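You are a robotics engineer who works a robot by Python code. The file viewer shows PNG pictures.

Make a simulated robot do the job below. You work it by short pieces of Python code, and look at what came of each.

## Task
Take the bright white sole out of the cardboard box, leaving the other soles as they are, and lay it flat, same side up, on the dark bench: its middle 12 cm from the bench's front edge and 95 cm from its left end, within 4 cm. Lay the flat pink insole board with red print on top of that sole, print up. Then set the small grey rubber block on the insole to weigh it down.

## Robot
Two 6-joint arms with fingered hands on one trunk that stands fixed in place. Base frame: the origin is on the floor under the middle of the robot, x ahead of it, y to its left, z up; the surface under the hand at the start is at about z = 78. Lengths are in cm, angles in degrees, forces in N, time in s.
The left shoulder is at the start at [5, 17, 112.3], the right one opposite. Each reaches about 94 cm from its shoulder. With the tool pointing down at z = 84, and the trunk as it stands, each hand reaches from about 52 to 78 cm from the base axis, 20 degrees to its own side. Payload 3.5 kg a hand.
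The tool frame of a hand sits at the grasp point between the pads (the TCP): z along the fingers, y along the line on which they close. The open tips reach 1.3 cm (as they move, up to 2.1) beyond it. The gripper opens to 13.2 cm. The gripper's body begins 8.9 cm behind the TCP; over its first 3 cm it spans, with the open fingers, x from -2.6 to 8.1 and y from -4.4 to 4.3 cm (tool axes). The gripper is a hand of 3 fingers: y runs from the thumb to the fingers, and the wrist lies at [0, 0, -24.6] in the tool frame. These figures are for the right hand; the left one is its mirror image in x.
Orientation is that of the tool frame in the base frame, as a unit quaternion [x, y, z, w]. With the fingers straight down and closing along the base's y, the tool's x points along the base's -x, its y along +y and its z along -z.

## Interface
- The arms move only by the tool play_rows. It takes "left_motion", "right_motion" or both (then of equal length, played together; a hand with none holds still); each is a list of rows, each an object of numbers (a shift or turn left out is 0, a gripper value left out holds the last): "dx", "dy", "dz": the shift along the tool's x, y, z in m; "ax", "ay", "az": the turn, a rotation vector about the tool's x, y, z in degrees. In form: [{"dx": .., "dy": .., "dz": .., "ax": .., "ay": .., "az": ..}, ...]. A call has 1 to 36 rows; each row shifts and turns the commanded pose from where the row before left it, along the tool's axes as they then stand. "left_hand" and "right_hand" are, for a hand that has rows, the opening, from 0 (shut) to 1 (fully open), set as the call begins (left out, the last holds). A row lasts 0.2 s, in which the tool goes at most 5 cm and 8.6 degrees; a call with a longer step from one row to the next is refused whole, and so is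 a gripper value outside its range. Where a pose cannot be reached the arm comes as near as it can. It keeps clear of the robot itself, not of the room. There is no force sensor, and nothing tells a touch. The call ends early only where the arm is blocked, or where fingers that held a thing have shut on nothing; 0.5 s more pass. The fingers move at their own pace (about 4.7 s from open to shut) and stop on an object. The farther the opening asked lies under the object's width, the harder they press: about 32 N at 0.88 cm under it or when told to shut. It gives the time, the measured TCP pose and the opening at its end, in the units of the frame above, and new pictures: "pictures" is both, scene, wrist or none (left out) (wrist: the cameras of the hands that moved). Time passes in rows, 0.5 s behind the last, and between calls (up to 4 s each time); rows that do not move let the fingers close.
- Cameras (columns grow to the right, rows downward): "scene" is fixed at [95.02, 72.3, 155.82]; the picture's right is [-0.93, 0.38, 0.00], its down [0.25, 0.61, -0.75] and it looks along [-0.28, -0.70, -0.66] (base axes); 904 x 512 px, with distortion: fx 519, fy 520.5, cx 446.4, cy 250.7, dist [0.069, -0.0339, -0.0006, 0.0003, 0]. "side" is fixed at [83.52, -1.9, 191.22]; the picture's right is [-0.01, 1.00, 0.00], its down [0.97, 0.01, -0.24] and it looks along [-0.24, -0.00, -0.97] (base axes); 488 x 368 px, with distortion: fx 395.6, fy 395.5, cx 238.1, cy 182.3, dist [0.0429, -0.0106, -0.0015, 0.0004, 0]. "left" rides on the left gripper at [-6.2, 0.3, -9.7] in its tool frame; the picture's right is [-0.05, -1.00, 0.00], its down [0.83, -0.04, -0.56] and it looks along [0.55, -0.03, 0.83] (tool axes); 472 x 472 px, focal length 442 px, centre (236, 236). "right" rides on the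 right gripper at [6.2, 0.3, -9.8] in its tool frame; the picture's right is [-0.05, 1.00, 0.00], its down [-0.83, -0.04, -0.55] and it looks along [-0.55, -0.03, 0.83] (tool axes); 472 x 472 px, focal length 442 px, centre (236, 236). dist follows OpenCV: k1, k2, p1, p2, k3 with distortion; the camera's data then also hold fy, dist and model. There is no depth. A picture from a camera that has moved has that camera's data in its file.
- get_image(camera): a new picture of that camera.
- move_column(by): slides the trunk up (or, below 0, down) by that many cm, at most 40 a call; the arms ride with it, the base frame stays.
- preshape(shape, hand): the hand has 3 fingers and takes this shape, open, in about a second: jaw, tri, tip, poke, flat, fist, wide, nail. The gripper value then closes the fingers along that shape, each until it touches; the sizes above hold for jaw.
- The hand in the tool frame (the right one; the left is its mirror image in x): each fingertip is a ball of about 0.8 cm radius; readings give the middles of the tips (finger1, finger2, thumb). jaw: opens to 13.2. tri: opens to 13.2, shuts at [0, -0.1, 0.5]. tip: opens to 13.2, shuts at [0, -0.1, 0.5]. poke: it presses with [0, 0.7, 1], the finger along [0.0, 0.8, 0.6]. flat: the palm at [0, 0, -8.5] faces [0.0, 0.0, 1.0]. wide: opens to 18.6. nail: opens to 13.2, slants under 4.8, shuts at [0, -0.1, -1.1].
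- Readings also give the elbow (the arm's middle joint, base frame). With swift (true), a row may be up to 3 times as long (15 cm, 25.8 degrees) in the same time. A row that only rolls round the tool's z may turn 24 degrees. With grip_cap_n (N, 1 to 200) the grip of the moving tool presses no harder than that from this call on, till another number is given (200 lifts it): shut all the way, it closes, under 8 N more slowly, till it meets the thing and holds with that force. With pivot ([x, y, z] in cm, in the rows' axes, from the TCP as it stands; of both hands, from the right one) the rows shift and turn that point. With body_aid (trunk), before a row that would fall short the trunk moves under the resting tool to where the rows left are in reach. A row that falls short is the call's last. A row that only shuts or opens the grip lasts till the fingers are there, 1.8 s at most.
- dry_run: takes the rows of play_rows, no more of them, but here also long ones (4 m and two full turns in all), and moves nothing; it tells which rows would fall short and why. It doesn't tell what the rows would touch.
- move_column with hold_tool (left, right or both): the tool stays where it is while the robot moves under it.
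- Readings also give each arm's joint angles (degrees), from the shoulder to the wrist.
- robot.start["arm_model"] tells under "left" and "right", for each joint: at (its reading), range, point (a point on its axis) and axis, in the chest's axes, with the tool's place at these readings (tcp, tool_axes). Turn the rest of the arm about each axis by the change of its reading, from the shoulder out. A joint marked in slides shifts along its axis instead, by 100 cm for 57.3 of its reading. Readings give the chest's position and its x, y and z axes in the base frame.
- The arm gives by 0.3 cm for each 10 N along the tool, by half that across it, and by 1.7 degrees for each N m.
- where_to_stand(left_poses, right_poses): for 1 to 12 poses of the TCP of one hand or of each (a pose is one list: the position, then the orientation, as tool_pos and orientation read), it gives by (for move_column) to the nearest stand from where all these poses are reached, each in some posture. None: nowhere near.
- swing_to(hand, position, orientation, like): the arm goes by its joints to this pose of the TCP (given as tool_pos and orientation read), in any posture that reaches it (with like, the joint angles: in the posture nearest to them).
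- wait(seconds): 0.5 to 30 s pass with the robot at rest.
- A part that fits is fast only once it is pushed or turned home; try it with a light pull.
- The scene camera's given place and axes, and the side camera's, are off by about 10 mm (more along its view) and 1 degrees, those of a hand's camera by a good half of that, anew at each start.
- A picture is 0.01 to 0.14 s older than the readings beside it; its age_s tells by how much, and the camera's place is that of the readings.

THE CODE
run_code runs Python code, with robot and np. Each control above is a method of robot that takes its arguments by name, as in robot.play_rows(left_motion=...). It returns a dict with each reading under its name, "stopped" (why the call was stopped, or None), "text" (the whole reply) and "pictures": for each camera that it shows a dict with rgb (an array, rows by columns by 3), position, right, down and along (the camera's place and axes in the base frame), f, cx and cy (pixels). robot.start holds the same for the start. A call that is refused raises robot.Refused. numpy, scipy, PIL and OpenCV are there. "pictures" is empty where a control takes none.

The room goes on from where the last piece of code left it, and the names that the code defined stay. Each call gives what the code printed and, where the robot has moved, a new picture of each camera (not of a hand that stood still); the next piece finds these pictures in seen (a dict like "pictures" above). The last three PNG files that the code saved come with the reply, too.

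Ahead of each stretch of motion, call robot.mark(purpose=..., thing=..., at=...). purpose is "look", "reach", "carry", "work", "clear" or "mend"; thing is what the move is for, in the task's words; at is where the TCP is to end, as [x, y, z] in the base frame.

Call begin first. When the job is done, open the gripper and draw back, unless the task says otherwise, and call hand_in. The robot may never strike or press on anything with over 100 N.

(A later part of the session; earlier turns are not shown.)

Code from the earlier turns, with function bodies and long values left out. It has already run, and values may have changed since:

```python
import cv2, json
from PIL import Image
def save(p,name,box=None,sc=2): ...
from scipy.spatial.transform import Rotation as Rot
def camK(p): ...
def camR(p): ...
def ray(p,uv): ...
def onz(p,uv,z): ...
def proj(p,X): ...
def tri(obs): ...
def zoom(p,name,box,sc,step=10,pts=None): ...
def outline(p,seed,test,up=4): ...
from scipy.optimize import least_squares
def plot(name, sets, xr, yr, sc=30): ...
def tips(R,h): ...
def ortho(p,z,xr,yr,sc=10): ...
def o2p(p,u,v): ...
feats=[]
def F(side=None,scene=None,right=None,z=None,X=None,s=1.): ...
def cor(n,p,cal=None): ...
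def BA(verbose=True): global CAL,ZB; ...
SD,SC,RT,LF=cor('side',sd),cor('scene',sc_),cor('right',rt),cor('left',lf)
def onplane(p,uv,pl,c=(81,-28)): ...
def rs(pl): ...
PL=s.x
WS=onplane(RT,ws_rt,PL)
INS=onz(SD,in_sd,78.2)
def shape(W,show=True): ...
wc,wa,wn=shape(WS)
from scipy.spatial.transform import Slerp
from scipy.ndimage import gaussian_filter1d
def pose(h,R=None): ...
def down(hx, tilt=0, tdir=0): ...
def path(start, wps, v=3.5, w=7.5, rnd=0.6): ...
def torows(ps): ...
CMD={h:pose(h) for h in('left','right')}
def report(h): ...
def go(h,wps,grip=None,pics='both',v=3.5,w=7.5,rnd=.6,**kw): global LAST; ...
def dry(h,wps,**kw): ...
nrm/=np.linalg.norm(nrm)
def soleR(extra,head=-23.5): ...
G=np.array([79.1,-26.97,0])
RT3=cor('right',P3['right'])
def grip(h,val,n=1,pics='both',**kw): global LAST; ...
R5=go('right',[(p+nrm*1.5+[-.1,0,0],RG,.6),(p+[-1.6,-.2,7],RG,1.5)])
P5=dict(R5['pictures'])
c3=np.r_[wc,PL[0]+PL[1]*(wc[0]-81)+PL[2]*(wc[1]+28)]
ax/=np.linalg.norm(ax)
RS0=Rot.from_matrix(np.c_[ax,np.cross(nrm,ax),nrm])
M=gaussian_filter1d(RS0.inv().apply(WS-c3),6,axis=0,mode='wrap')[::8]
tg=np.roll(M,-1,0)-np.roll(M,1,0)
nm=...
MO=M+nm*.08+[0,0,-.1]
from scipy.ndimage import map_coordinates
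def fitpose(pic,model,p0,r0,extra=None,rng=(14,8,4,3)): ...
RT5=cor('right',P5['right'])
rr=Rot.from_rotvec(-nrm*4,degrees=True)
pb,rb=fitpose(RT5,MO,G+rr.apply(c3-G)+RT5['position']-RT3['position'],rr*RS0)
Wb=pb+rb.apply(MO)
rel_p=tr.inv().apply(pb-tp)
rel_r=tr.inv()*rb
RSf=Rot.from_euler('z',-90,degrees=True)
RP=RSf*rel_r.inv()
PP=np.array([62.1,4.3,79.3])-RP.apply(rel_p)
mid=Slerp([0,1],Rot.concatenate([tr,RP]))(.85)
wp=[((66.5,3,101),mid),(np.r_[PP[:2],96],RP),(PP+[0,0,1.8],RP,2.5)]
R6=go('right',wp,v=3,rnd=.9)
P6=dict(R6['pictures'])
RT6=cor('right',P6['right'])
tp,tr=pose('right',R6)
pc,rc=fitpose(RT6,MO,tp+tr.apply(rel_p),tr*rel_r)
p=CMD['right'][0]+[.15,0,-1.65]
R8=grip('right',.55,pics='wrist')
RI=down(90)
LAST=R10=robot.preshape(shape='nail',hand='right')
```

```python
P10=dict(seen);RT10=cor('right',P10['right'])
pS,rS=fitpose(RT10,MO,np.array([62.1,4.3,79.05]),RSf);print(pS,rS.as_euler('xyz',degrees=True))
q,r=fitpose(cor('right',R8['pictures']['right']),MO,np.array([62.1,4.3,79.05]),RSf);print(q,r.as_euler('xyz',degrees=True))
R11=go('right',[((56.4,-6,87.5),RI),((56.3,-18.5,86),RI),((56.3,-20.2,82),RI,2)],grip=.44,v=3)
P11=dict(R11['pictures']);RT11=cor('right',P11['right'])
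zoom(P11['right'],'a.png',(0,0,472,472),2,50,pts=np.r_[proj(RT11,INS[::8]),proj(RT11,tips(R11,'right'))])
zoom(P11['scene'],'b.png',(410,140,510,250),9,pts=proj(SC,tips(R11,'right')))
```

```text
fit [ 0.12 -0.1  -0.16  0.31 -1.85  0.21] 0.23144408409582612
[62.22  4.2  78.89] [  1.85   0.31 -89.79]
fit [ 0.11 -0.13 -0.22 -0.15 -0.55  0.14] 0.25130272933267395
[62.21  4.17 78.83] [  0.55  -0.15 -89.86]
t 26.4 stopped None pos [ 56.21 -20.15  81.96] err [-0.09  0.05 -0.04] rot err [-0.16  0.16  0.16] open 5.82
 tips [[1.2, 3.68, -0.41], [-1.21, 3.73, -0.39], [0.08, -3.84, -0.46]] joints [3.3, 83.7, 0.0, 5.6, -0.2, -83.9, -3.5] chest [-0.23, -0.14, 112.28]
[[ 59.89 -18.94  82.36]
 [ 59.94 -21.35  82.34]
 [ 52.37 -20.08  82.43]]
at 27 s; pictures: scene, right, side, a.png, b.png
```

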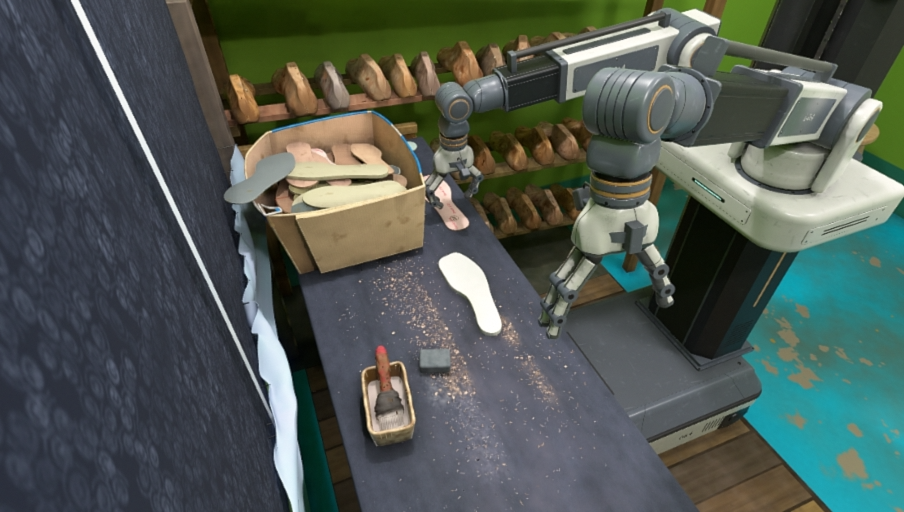

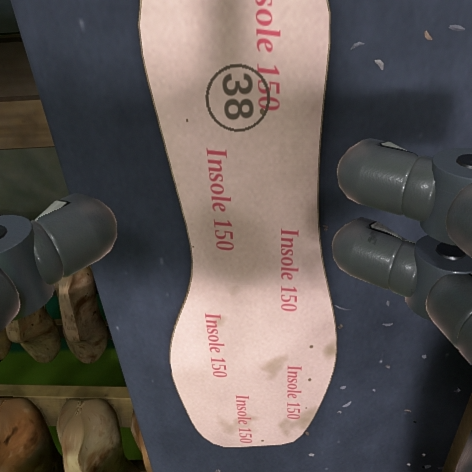

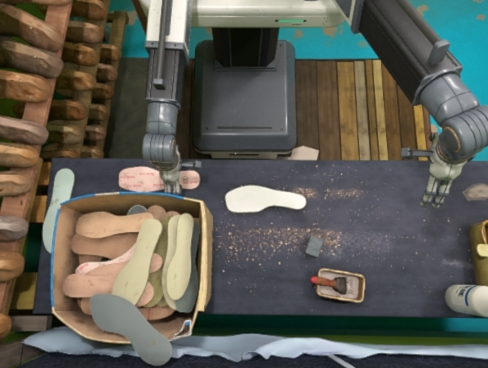

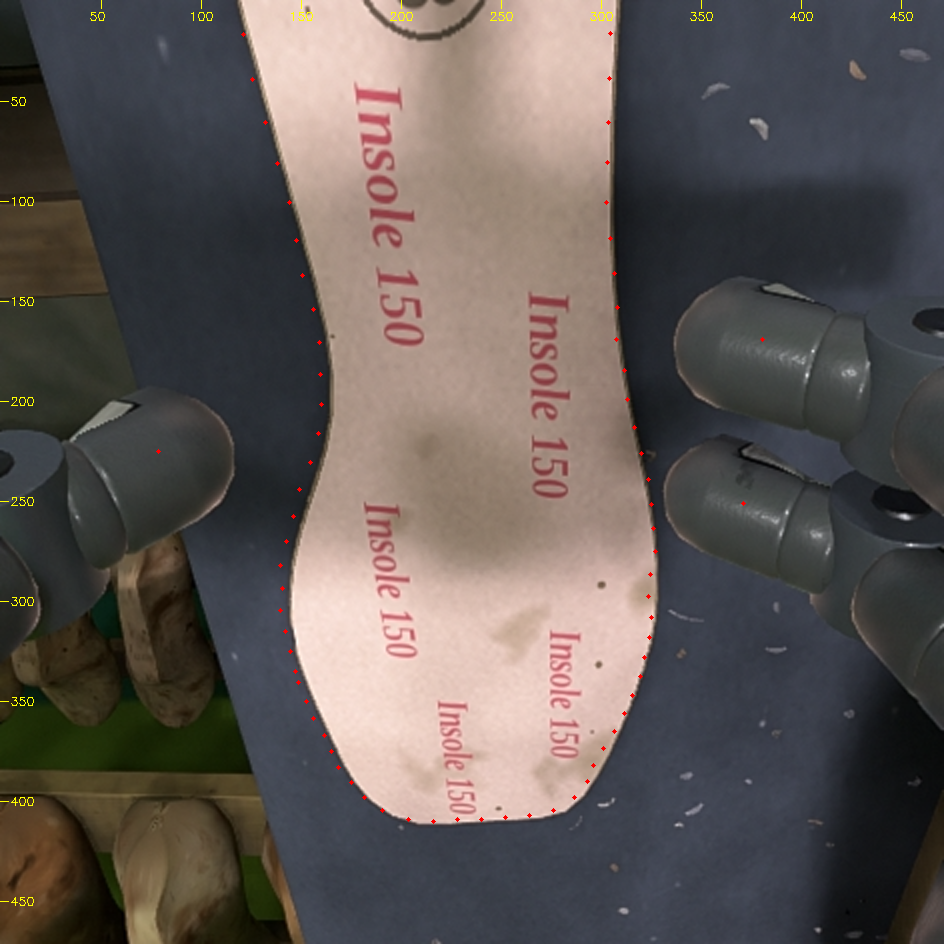

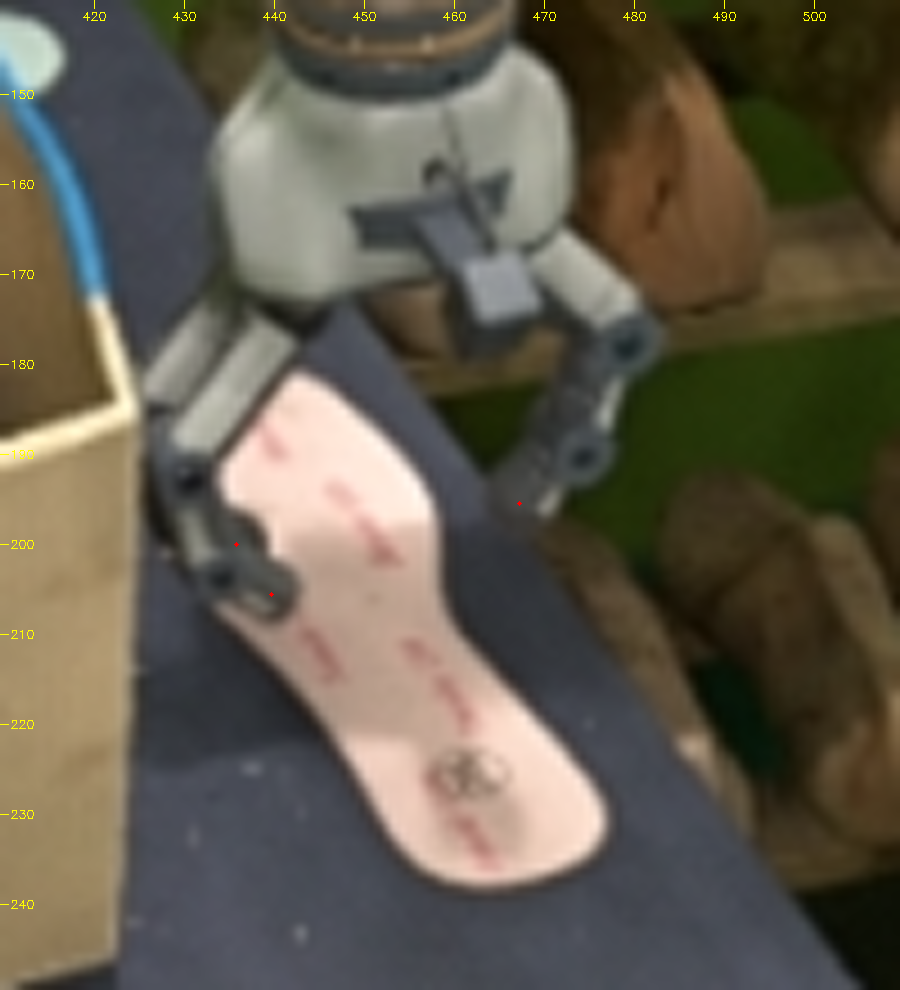

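```python
P12=dict(seen)
def snap(*cams):
    global LAST
    out={}
    for c in cams:
        r=robot.get_image(camera=c);out[c]=r['pictures'][c]
    print(r['text'][:600]);return out
P13=snap('right','side','scene')
ims=[ortho(cor('right',p['right']),78.2,(48,64),(-42,-8),30) for p in (P11,P12,P13)]
Image.fromarray(np.vstack(ims)).save('a.png')
print([p['right']['position'] for p in (P11,P12,P13)])
zoom(P13['side'],'b.png',(30,140,330,368),4)
```

```text
taken
[array([ 56.51, -13.99,  91.6 ]), array([ 56.51, -13.97,  91.62]), array([ 56.51, -13.97,  91.62])]
at 27 s; pictures: a.png, b.png
```

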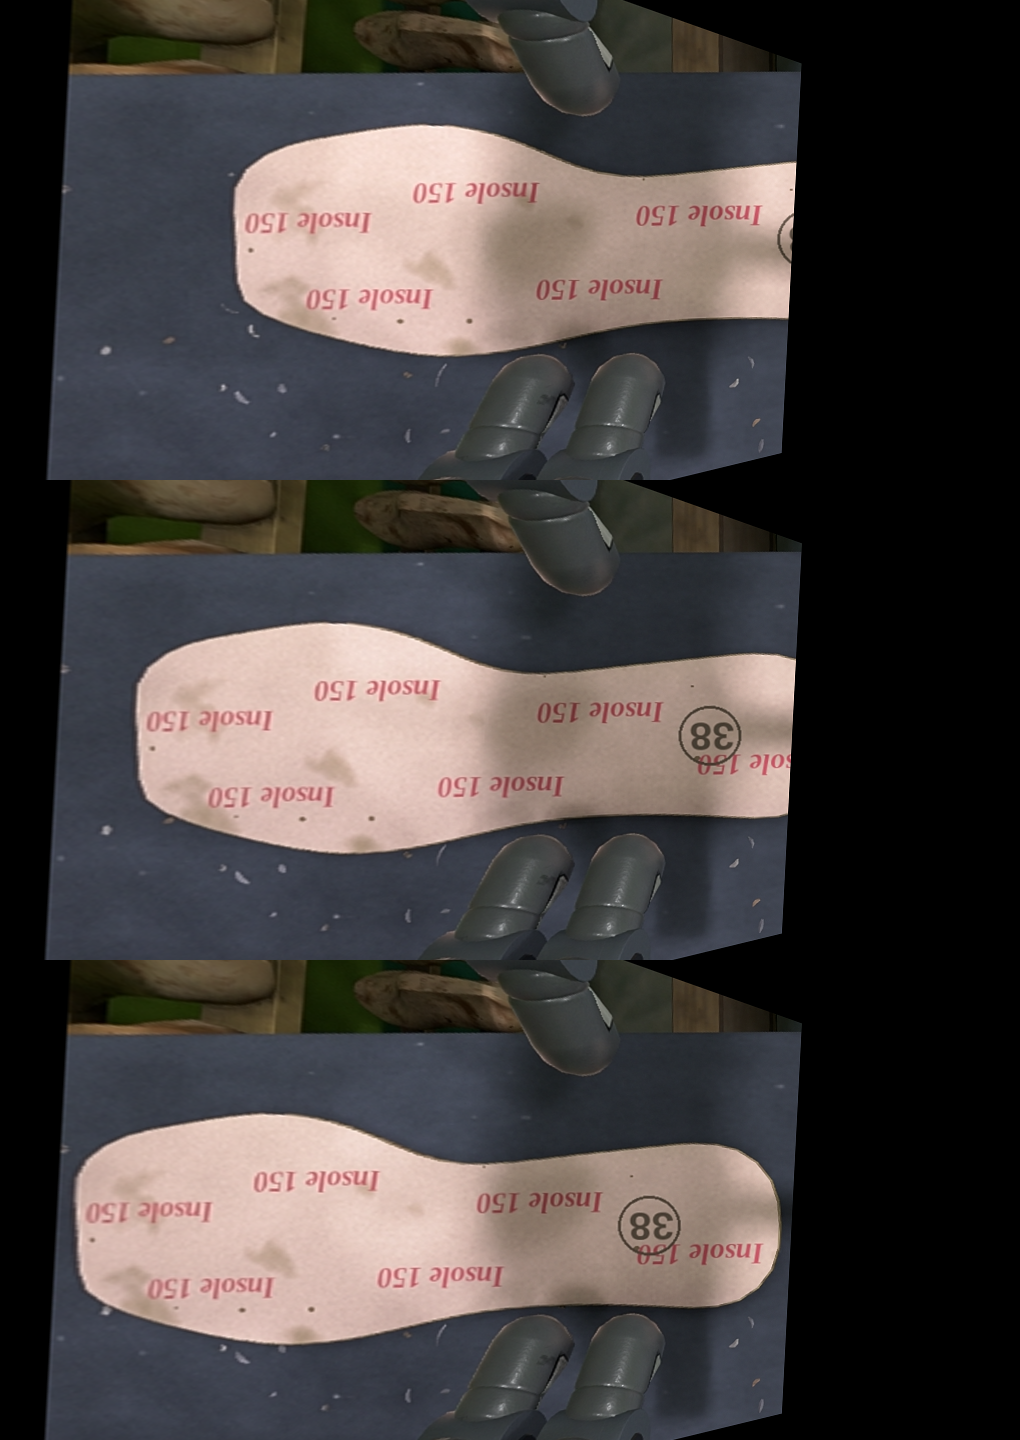

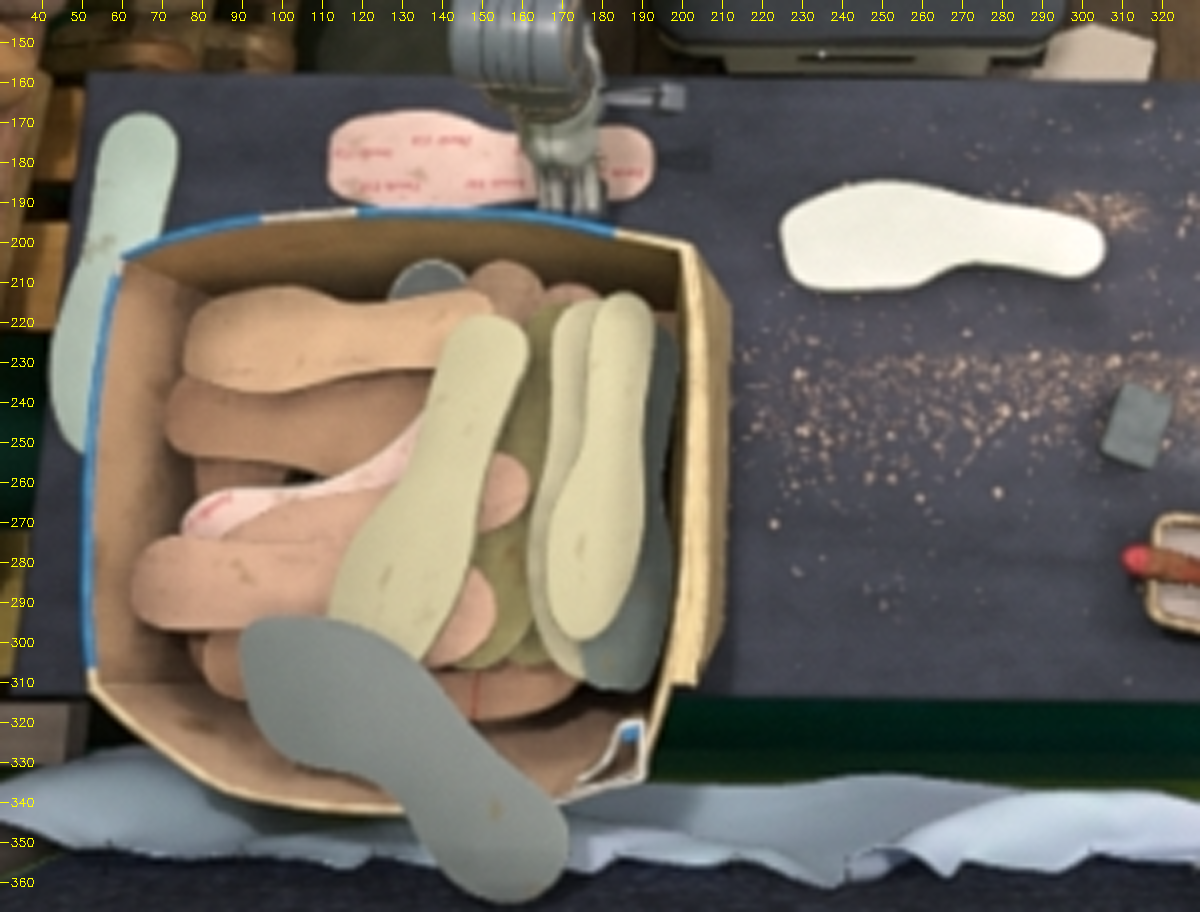

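```python
LAST=R14=robot.wait(seconds=.5);report('right')
P14=snap('right','side','scene');RT14=cor('right',P14['right'])
pk=lambda r,g,b:(r-b>8)&(r>75)
for p in (P13,P14):
    o=outline(p['right'],(250,300),pk);W=onz(cor('right',p['right']),o,78.15);ic,ia,in_=shape(W,p is P14)
INS=W
zoom(P14['right'],'a.png',(0,0,472,472),2,50,pts=o[::40])
zoom(P14['right'],'b.png',(130,0,350,110),6,20)
zoom(P6['right'],'c.png',(110,425,230,472),10,20)
print(onz(RT,[(168,155),(471,137)],78))
```

```text
t 27.2 stopped None pos [ 56.22 -20.12  82.01] err [-0.08  0.08  0.01] rot err [-0.16  0.16  0.16] open 5.82
 tips [[1.2, 3.68, -0.41], [-1.21, 3.73, -0.39], [0.08, -3.84, -0.46]] joints [3.2, 83.8, 0.0, 5.5, -0.2, -83.9, -3.4] chest [-0.23, -0.13, 112.27]
[[ 59.9  -18.91  82.41]
 [ 59.95 -21.32  82.39]
 [ 52.38 -20.05  82.48]]
taken
centroid [ 56.99 -28.58] toe dir -90.1 s -12.61 11.05 t -3.91 3.88
centroid [ 56.99 -28.58] toe dir -90.1 s -12.62 11.05 t -3.92 3.88
   -12.0 -2.21 1.89 4.1
   -11.0 -2.78 2.45 5.23
   -10.0 -2.91 2.57 5.48
   -9.0 -2.9 2.57 5.47
   -8.0 -2.8 2.53 5.32
   -7.0 -2.68 2.5 5.18
   -6.0 -2.57 2.49 5.06
   -5.0 -2.46 2.53 4.99
   -4.0 -2.34 2.6 4.94
   -3.0 -2.27 2.73 4.99
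   -2.0 -2.27 2.88 5.15
   -1.0 -2.48 3.11 5.59
   0.0 -2.83 3.32 6.15
   1.0 -3.22 3.56 6.78
   2.0 -3.57 3.73 7.3
   3.0 -3.79 3.84 7.63
   4.0 -3.89 3.88 7.77
   5.0 -3.9 3.83 7.73
   6.0 -3.8 3.68 7.47
   7.0 -3.64 3.47 7.11
   8.0 -3.47 3.23 6.7
   9.0 -3.25 2.95 6.2
   10.0 -2.88 2.62 5.5
[[ 67.83 -45.26  78.  ]
 [ 67.66 -16.18  78.  ]]
at 27 s; pictures: scene, side, a.png, b.png, c.png
```

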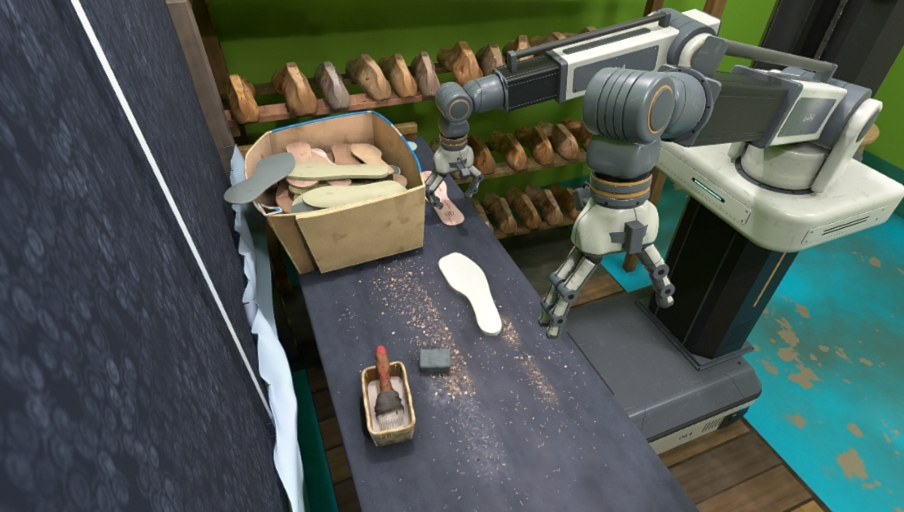

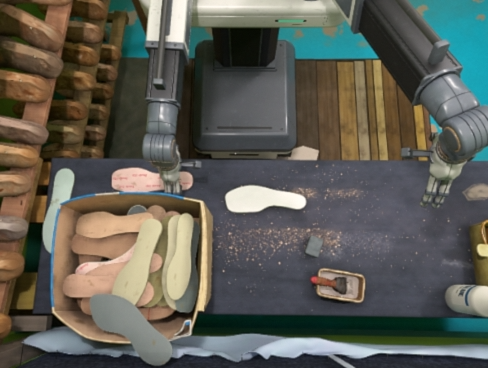

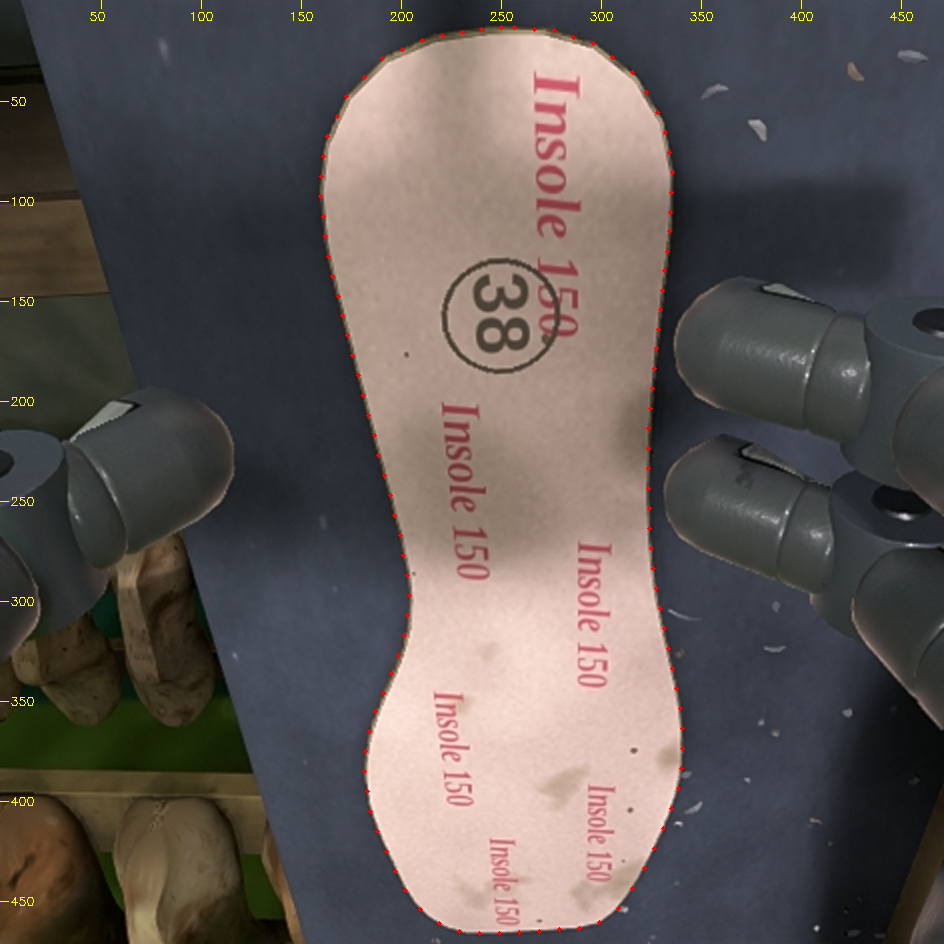

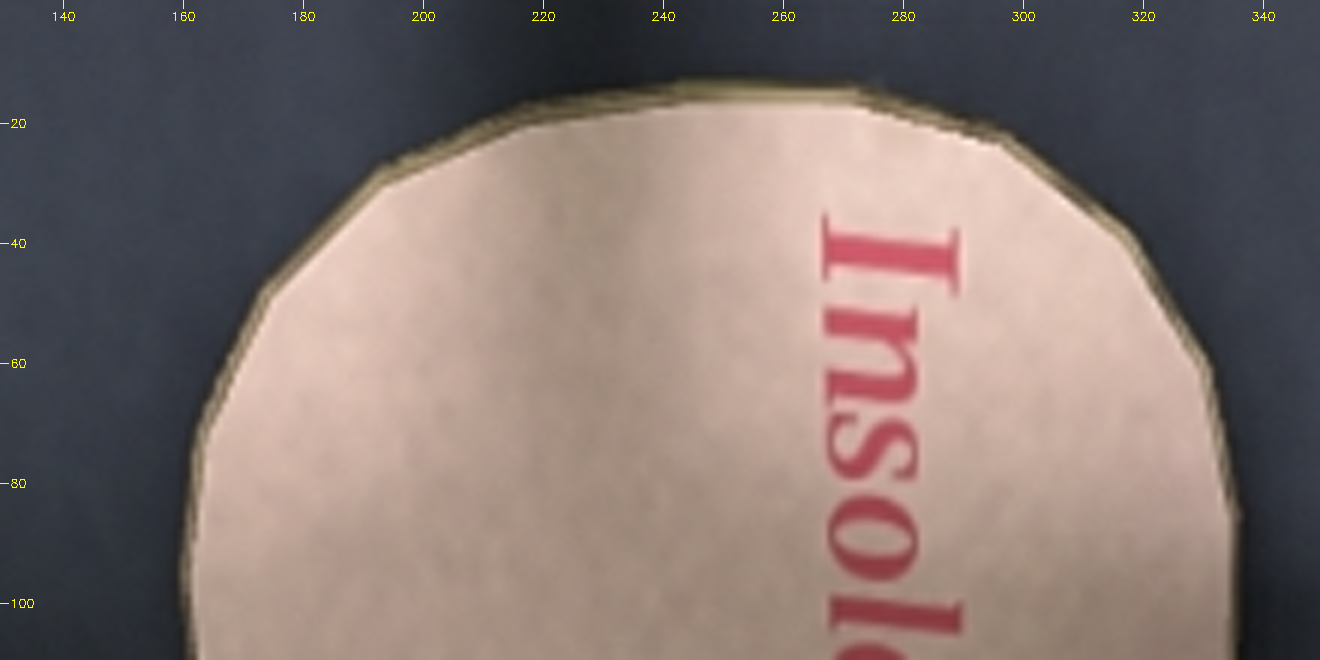

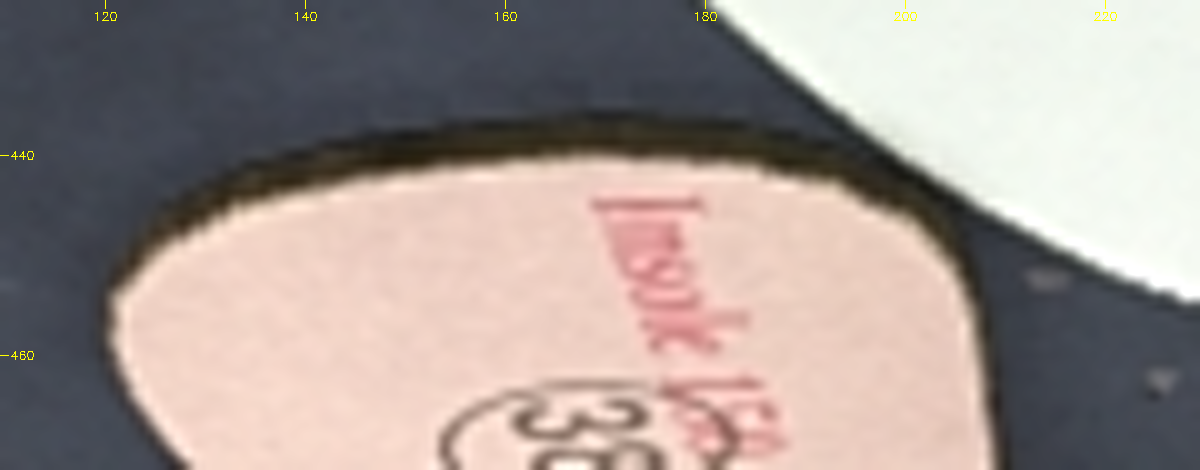

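```python
RI=down(94)
GI=np.r_[ic+ia*-2.9+in_*.24,78.2]+[.12,-.05,0]
robot.mark(purpose='reach',thing='the flat pink insole board',at=GI.round(1).tolist())
R15=go('right',[(GI+[0,0,2.4],RI,2),(GI,RI,.7)])
P15=dict(R15['pictures']);RT15=cor('right',P15['right'])
zoom(P15['right'],'a.png',(0,0,472,472),2,50,pts=np.r_[proj(RT15,INS[::40]),proj(RT15,tips(R15,'right'))])
zoom(P15['scene'],'b.png',(400,150,490,240),10,pts=proj(SC,tips(R15,'right')))
print(P15['right']['position'])
```

```text
t 29.2 stopped None pos [ 57.21 -25.76  78.56] err [-0.15 -0.03  0.36] rot err [-0.17  0.16 -0.11] open 5.76
 tips [[1.2, 3.68, -0.41], [-1.21, 3.73, -0.39], [0.08, -3.84, -0.46]] joints [9.1, 80.2, 0.0, 6.8, -0.4, -80.4, -13.0] chest [-0.27, -0.12, 112.29]
[[ 60.8  -24.31  78.96]
 [ 61.01 -26.71  78.94]
 [ 53.37 -25.94  79.03]]
[ 57.09 -19.59  88.14]
at 29 s; pictures: scene, right, side, a.png, b.png
```

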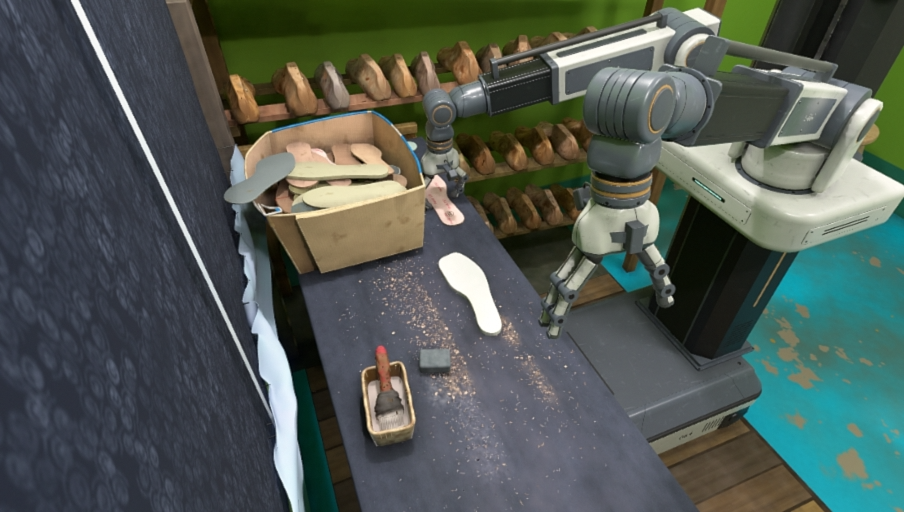

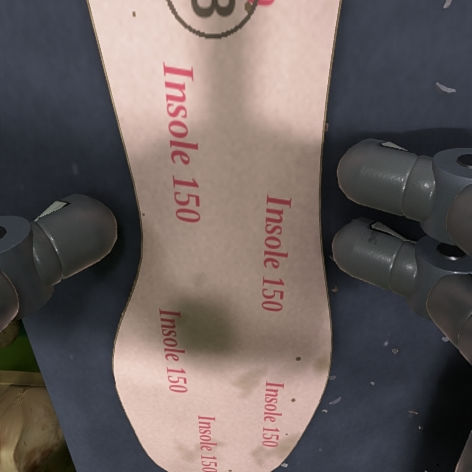

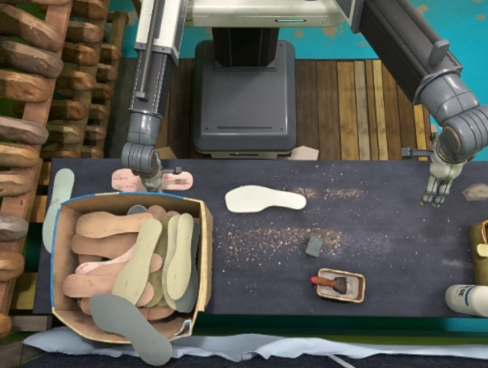

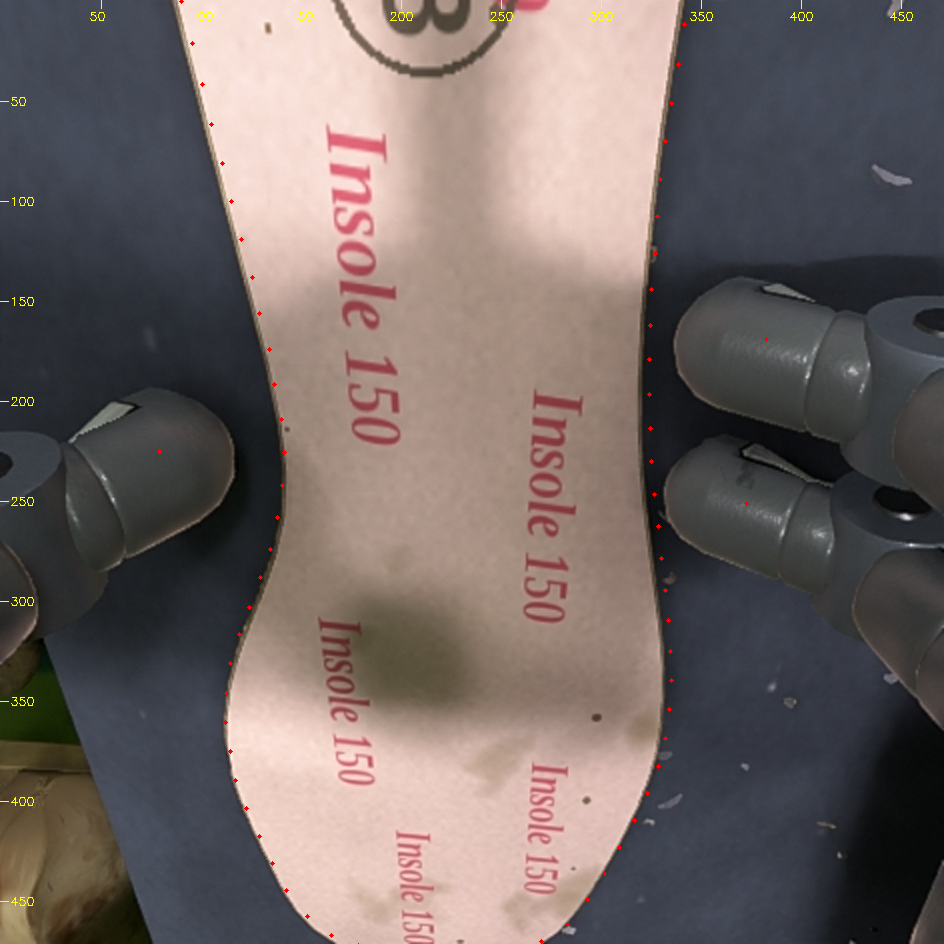

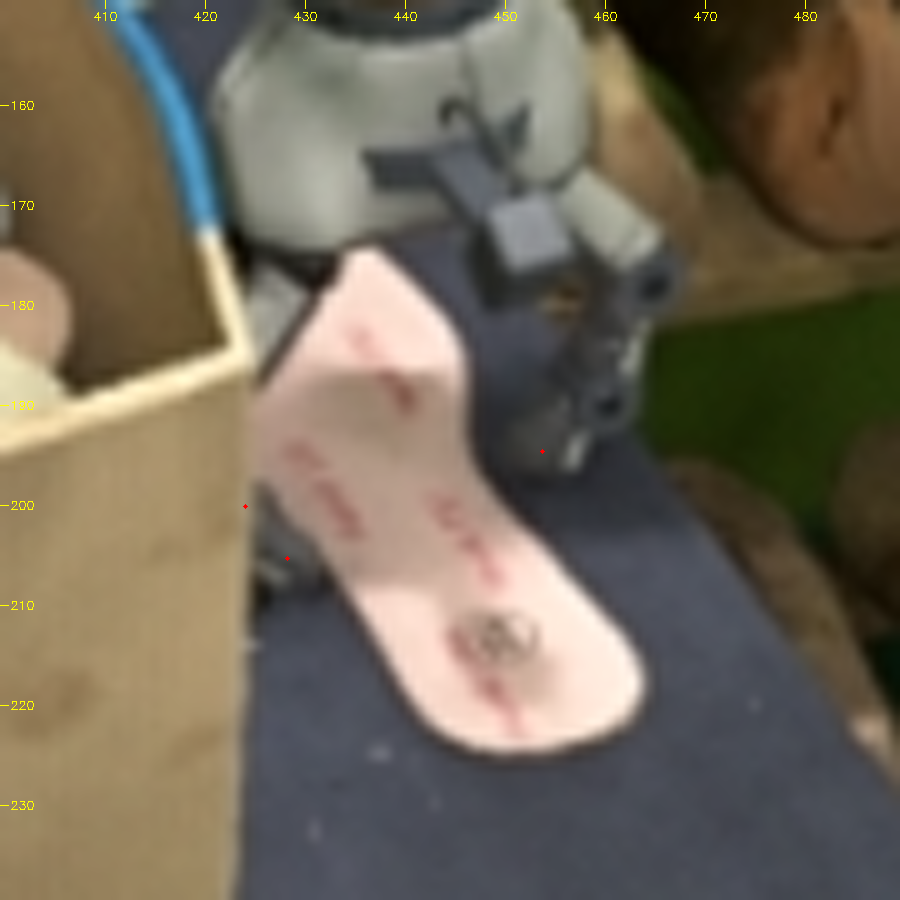

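```python
R16=grip('right',0,grip_cap_n=5)
P16=dict(R16['pictures']);RT16=cor('right',P16['right'])
zoom(P16['right'],'a.png',(0,0,472,472),2,50,pts=np.r_[proj(RT16,INS[::40]),proj(RT16,tips(R16,'right'))])
zoom(P16['scene'],'b.png',(400,150,490,240),10,pts=proj(SC,tips(R16,'right')))
```

```text
t 32.2 stopped None pos [ 57.23 -25.76  78.18] err [-0.13 -0.03 -0.02] rot err [-0.17  0.16 -0.11] open 0.02
 tips [[1.18, 0.26, -1.07], [-1.24, 0.3, -1.11], [0.07, -0.79, -1.23]] joints [9.2, 80.0, 0.0, 6.8, -0.3, -80.1, -13.0] chest [-0.23, -0.14, 112.27]
[[ 57.41 -24.56  79.25]
 [ 57.62 -26.97  79.29]
 [ 56.44 -25.74  79.41]]
at 32 s; pictures: scene, right, side, a.png, b.png
```

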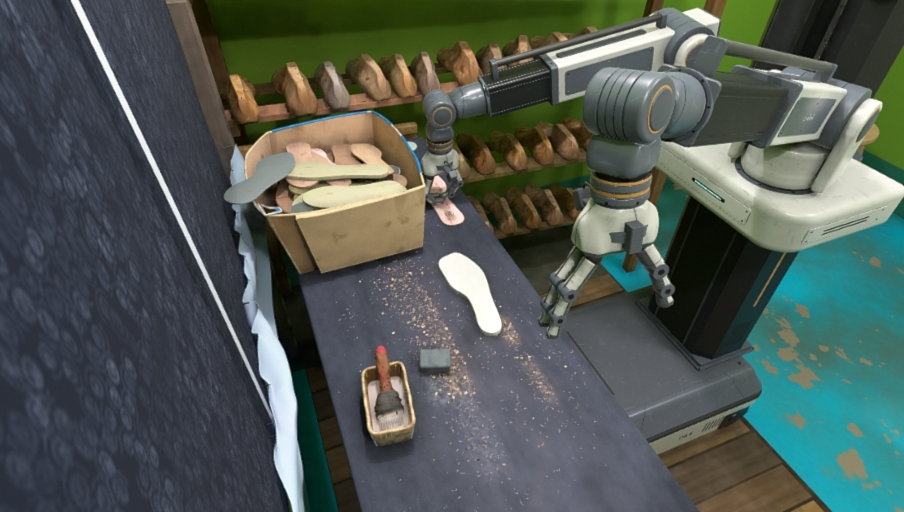

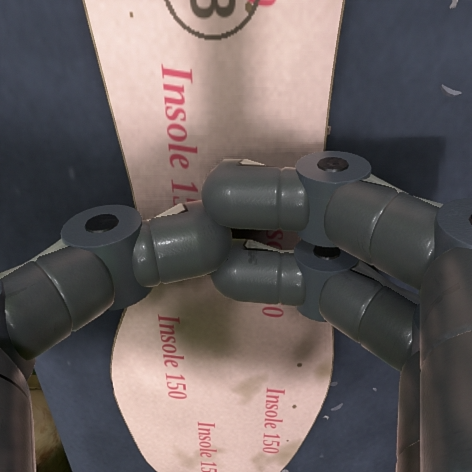

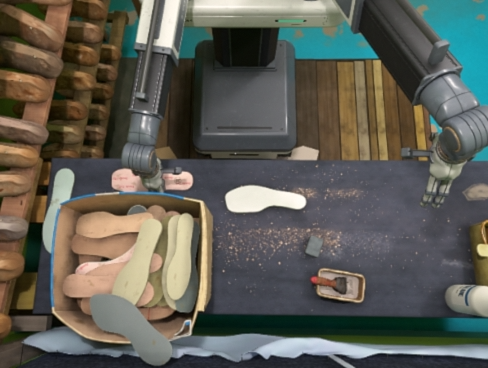

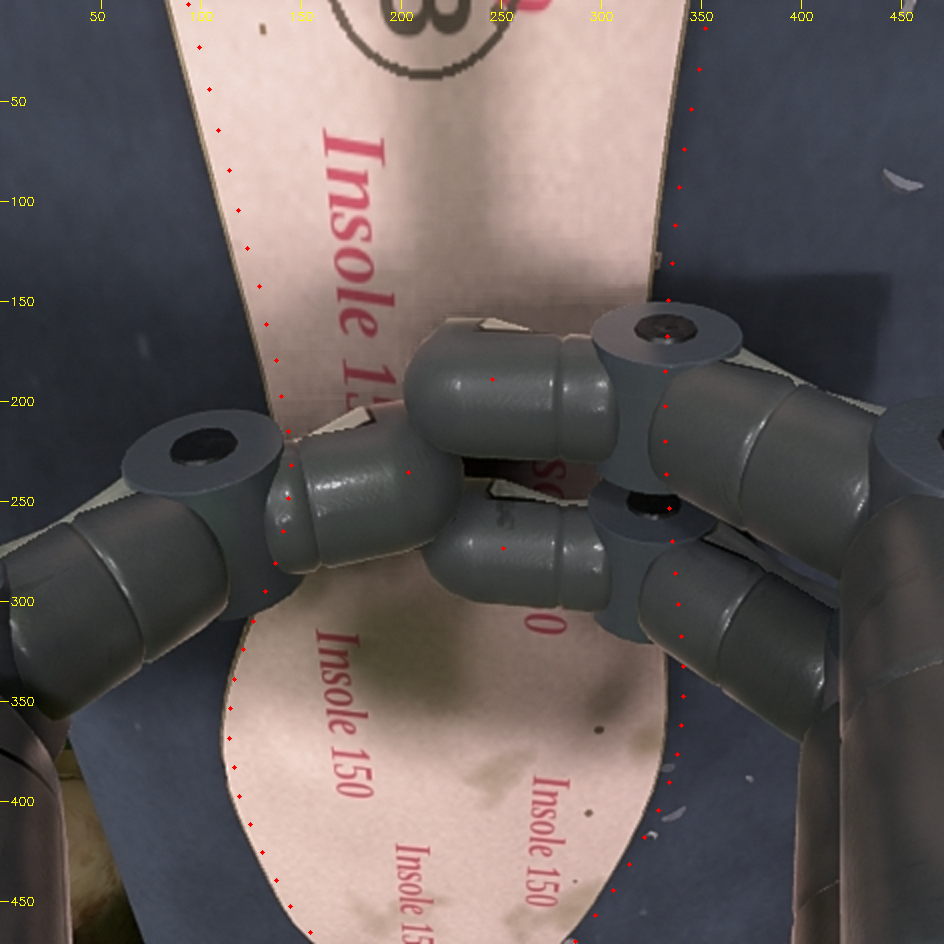

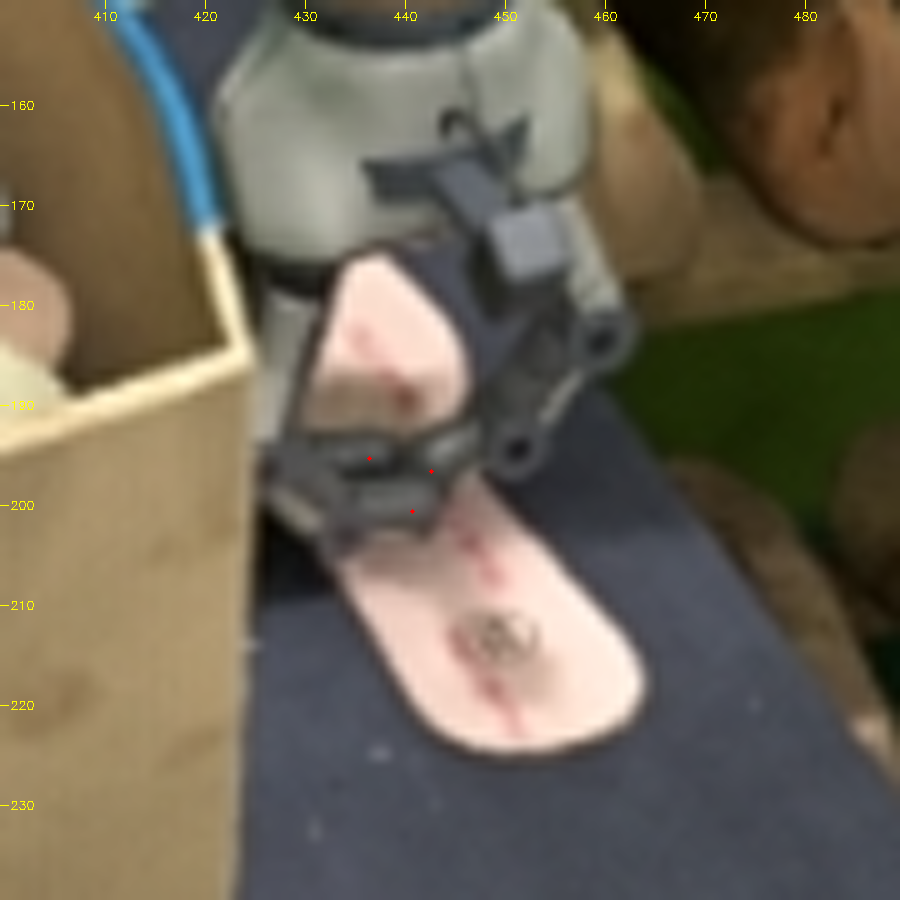

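```python
robot.mark(purpose='mend',thing='the flat pink insole board',at=[57.3,-25.7,77.6])
CMD['right']=(GI,RI)
R17=go('right',[(GI+[0,0,.5],RI,.5)],grip=.375,pics=None)
R17=grip('right',.375)
P17=dict(R17['pictures']);RT17=cor('right',P17['right'])
zoom(P17['right'],'a.png',(0,100,472,340),3,50,pts=np.r_[proj(RT17,INS[::40]),proj(RT17,tips(R17,'right'))])
zoom(P17['scene'],'b.png',(400,150,490,240),10,pts=proj(SC,tips(R17,'right')))
```

```text
t 33.2 stopped None pos [ 57.08 -25.8   78.72] err [-0.28 -0.07  0.02] rot err [-0.17  0.16 -0.11] open 4.95
 tips [[1.22, 3.3, -0.92], [-1.25, 3.15, -0.95], [-0.02, -3.47, -1.12]] joints [9.2, 80.5, 0.0, 6.7, -0.3, -80.6, -13.1] chest [-0.23, -0.14, 112.27]
[[ 60.29 -24.36  79.63]
 [ 60.31 -26.83  79.66]
 [ 53.62 -26.05  79.85]]
t 33.5 stopped None pos [ 57.08 -25.8   78.7 ] err [-0.28 -0.07  0.  ] rot err [-0.17  0.16 -0.11] open 4.96
 tips [[1.22, 3.3, -0.92], [-1.25, 3.15, -0.95], [-0.04, -3.36, -1.04]] joints [9.2, 80.4, 0.0, 6.7, -0.3, -80.6, -13.0] chest [-0.23, -0.14, 112.27]
[[ 60.29 -24.36  79.61]
 [ 60.31 -26.83  79.64]
 [ 53.73 -26.06  79.75]]
at 34 s; pictures: scene, right, side, a.png, b.png
```

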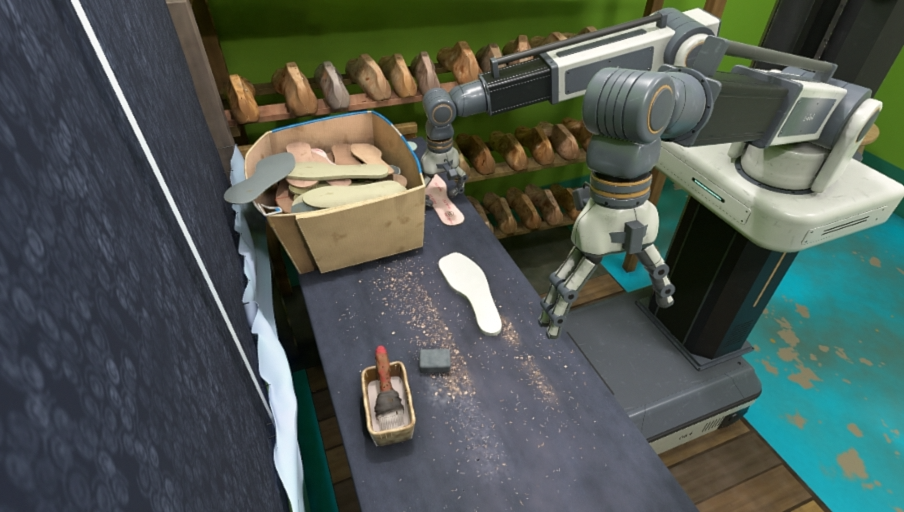

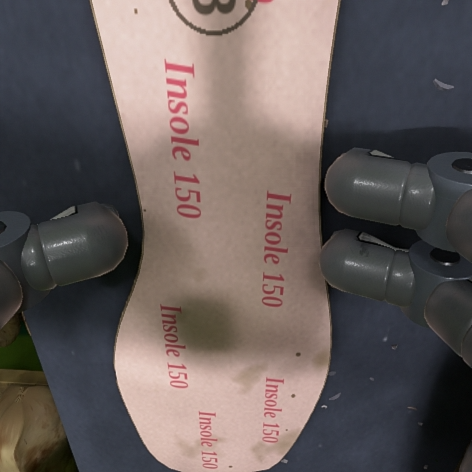

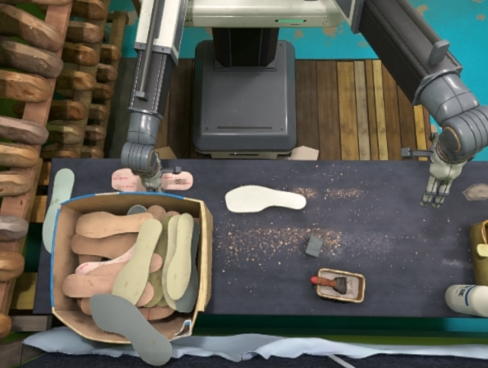

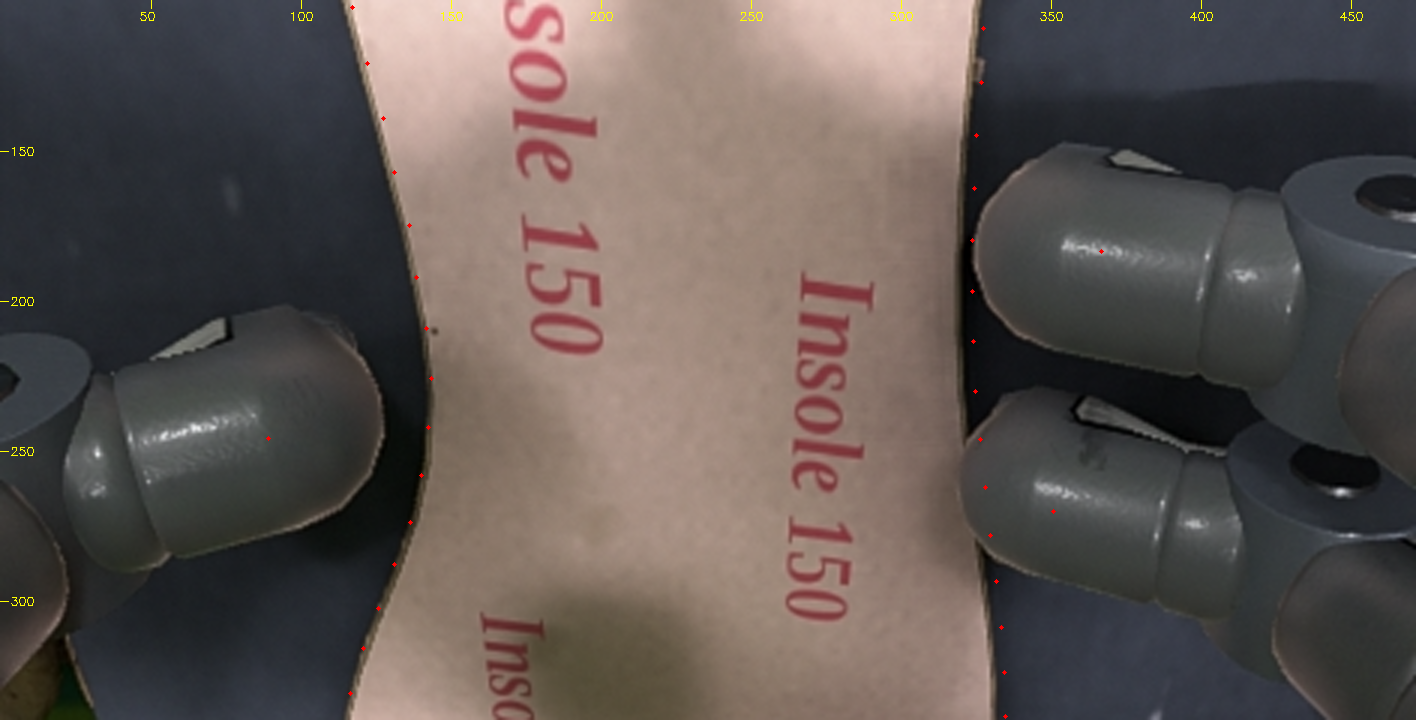

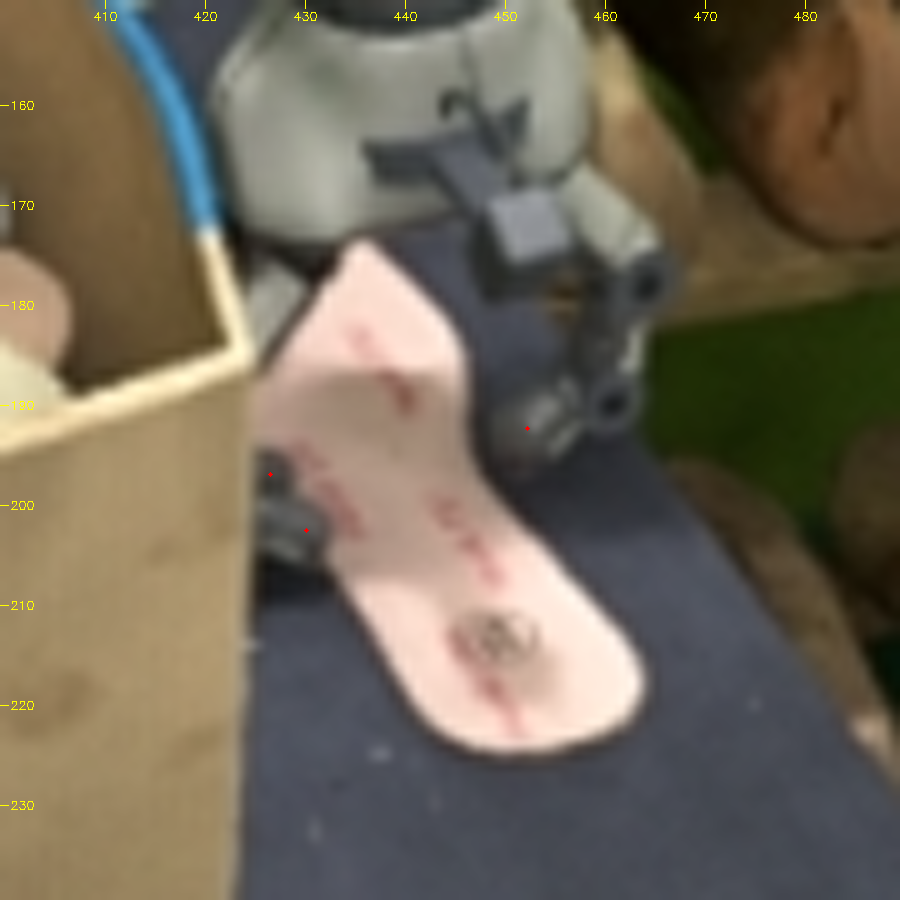

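```python
GI2=np.r_[GI[:2]+[.2,.3],77.5]
R18=go('right',[(GI2+[0,0,.9],RI,.5),(GI2,RI,.4)])
P18=dict(R18['pictures']);RT18=cor('right',P18['right'])
zoom(P18['right'],'a.png',(0,100,472,340),3,50,pts=np.r_[proj(RT18,INS[::40]),proj(RT18,tips(R18,'right'))])
```

```text
t 34.9 stopped None pos [ 57.35 -25.46  77.9 ] err [-0.21 -0.03  0.4 ] rot err [-0.25  0.07 -0.03] open 4.89
 tips [[1.21, 3.24, -0.93], [-1.25, 3.15, -0.95], [-0.06, -3.36, -1.12]] joints [8.8, 79.5, 0.0, 6.9, -0.3, -79.6, -12.7] chest [-0.2, -0.22, 112.28]
[[ 60.5  -24.02  78.82]
 [ 60.58 -26.48  78.85]
 [ 54.   -25.75  79.03]]
at 35 s; pictures: scene, right, side, a.png
```

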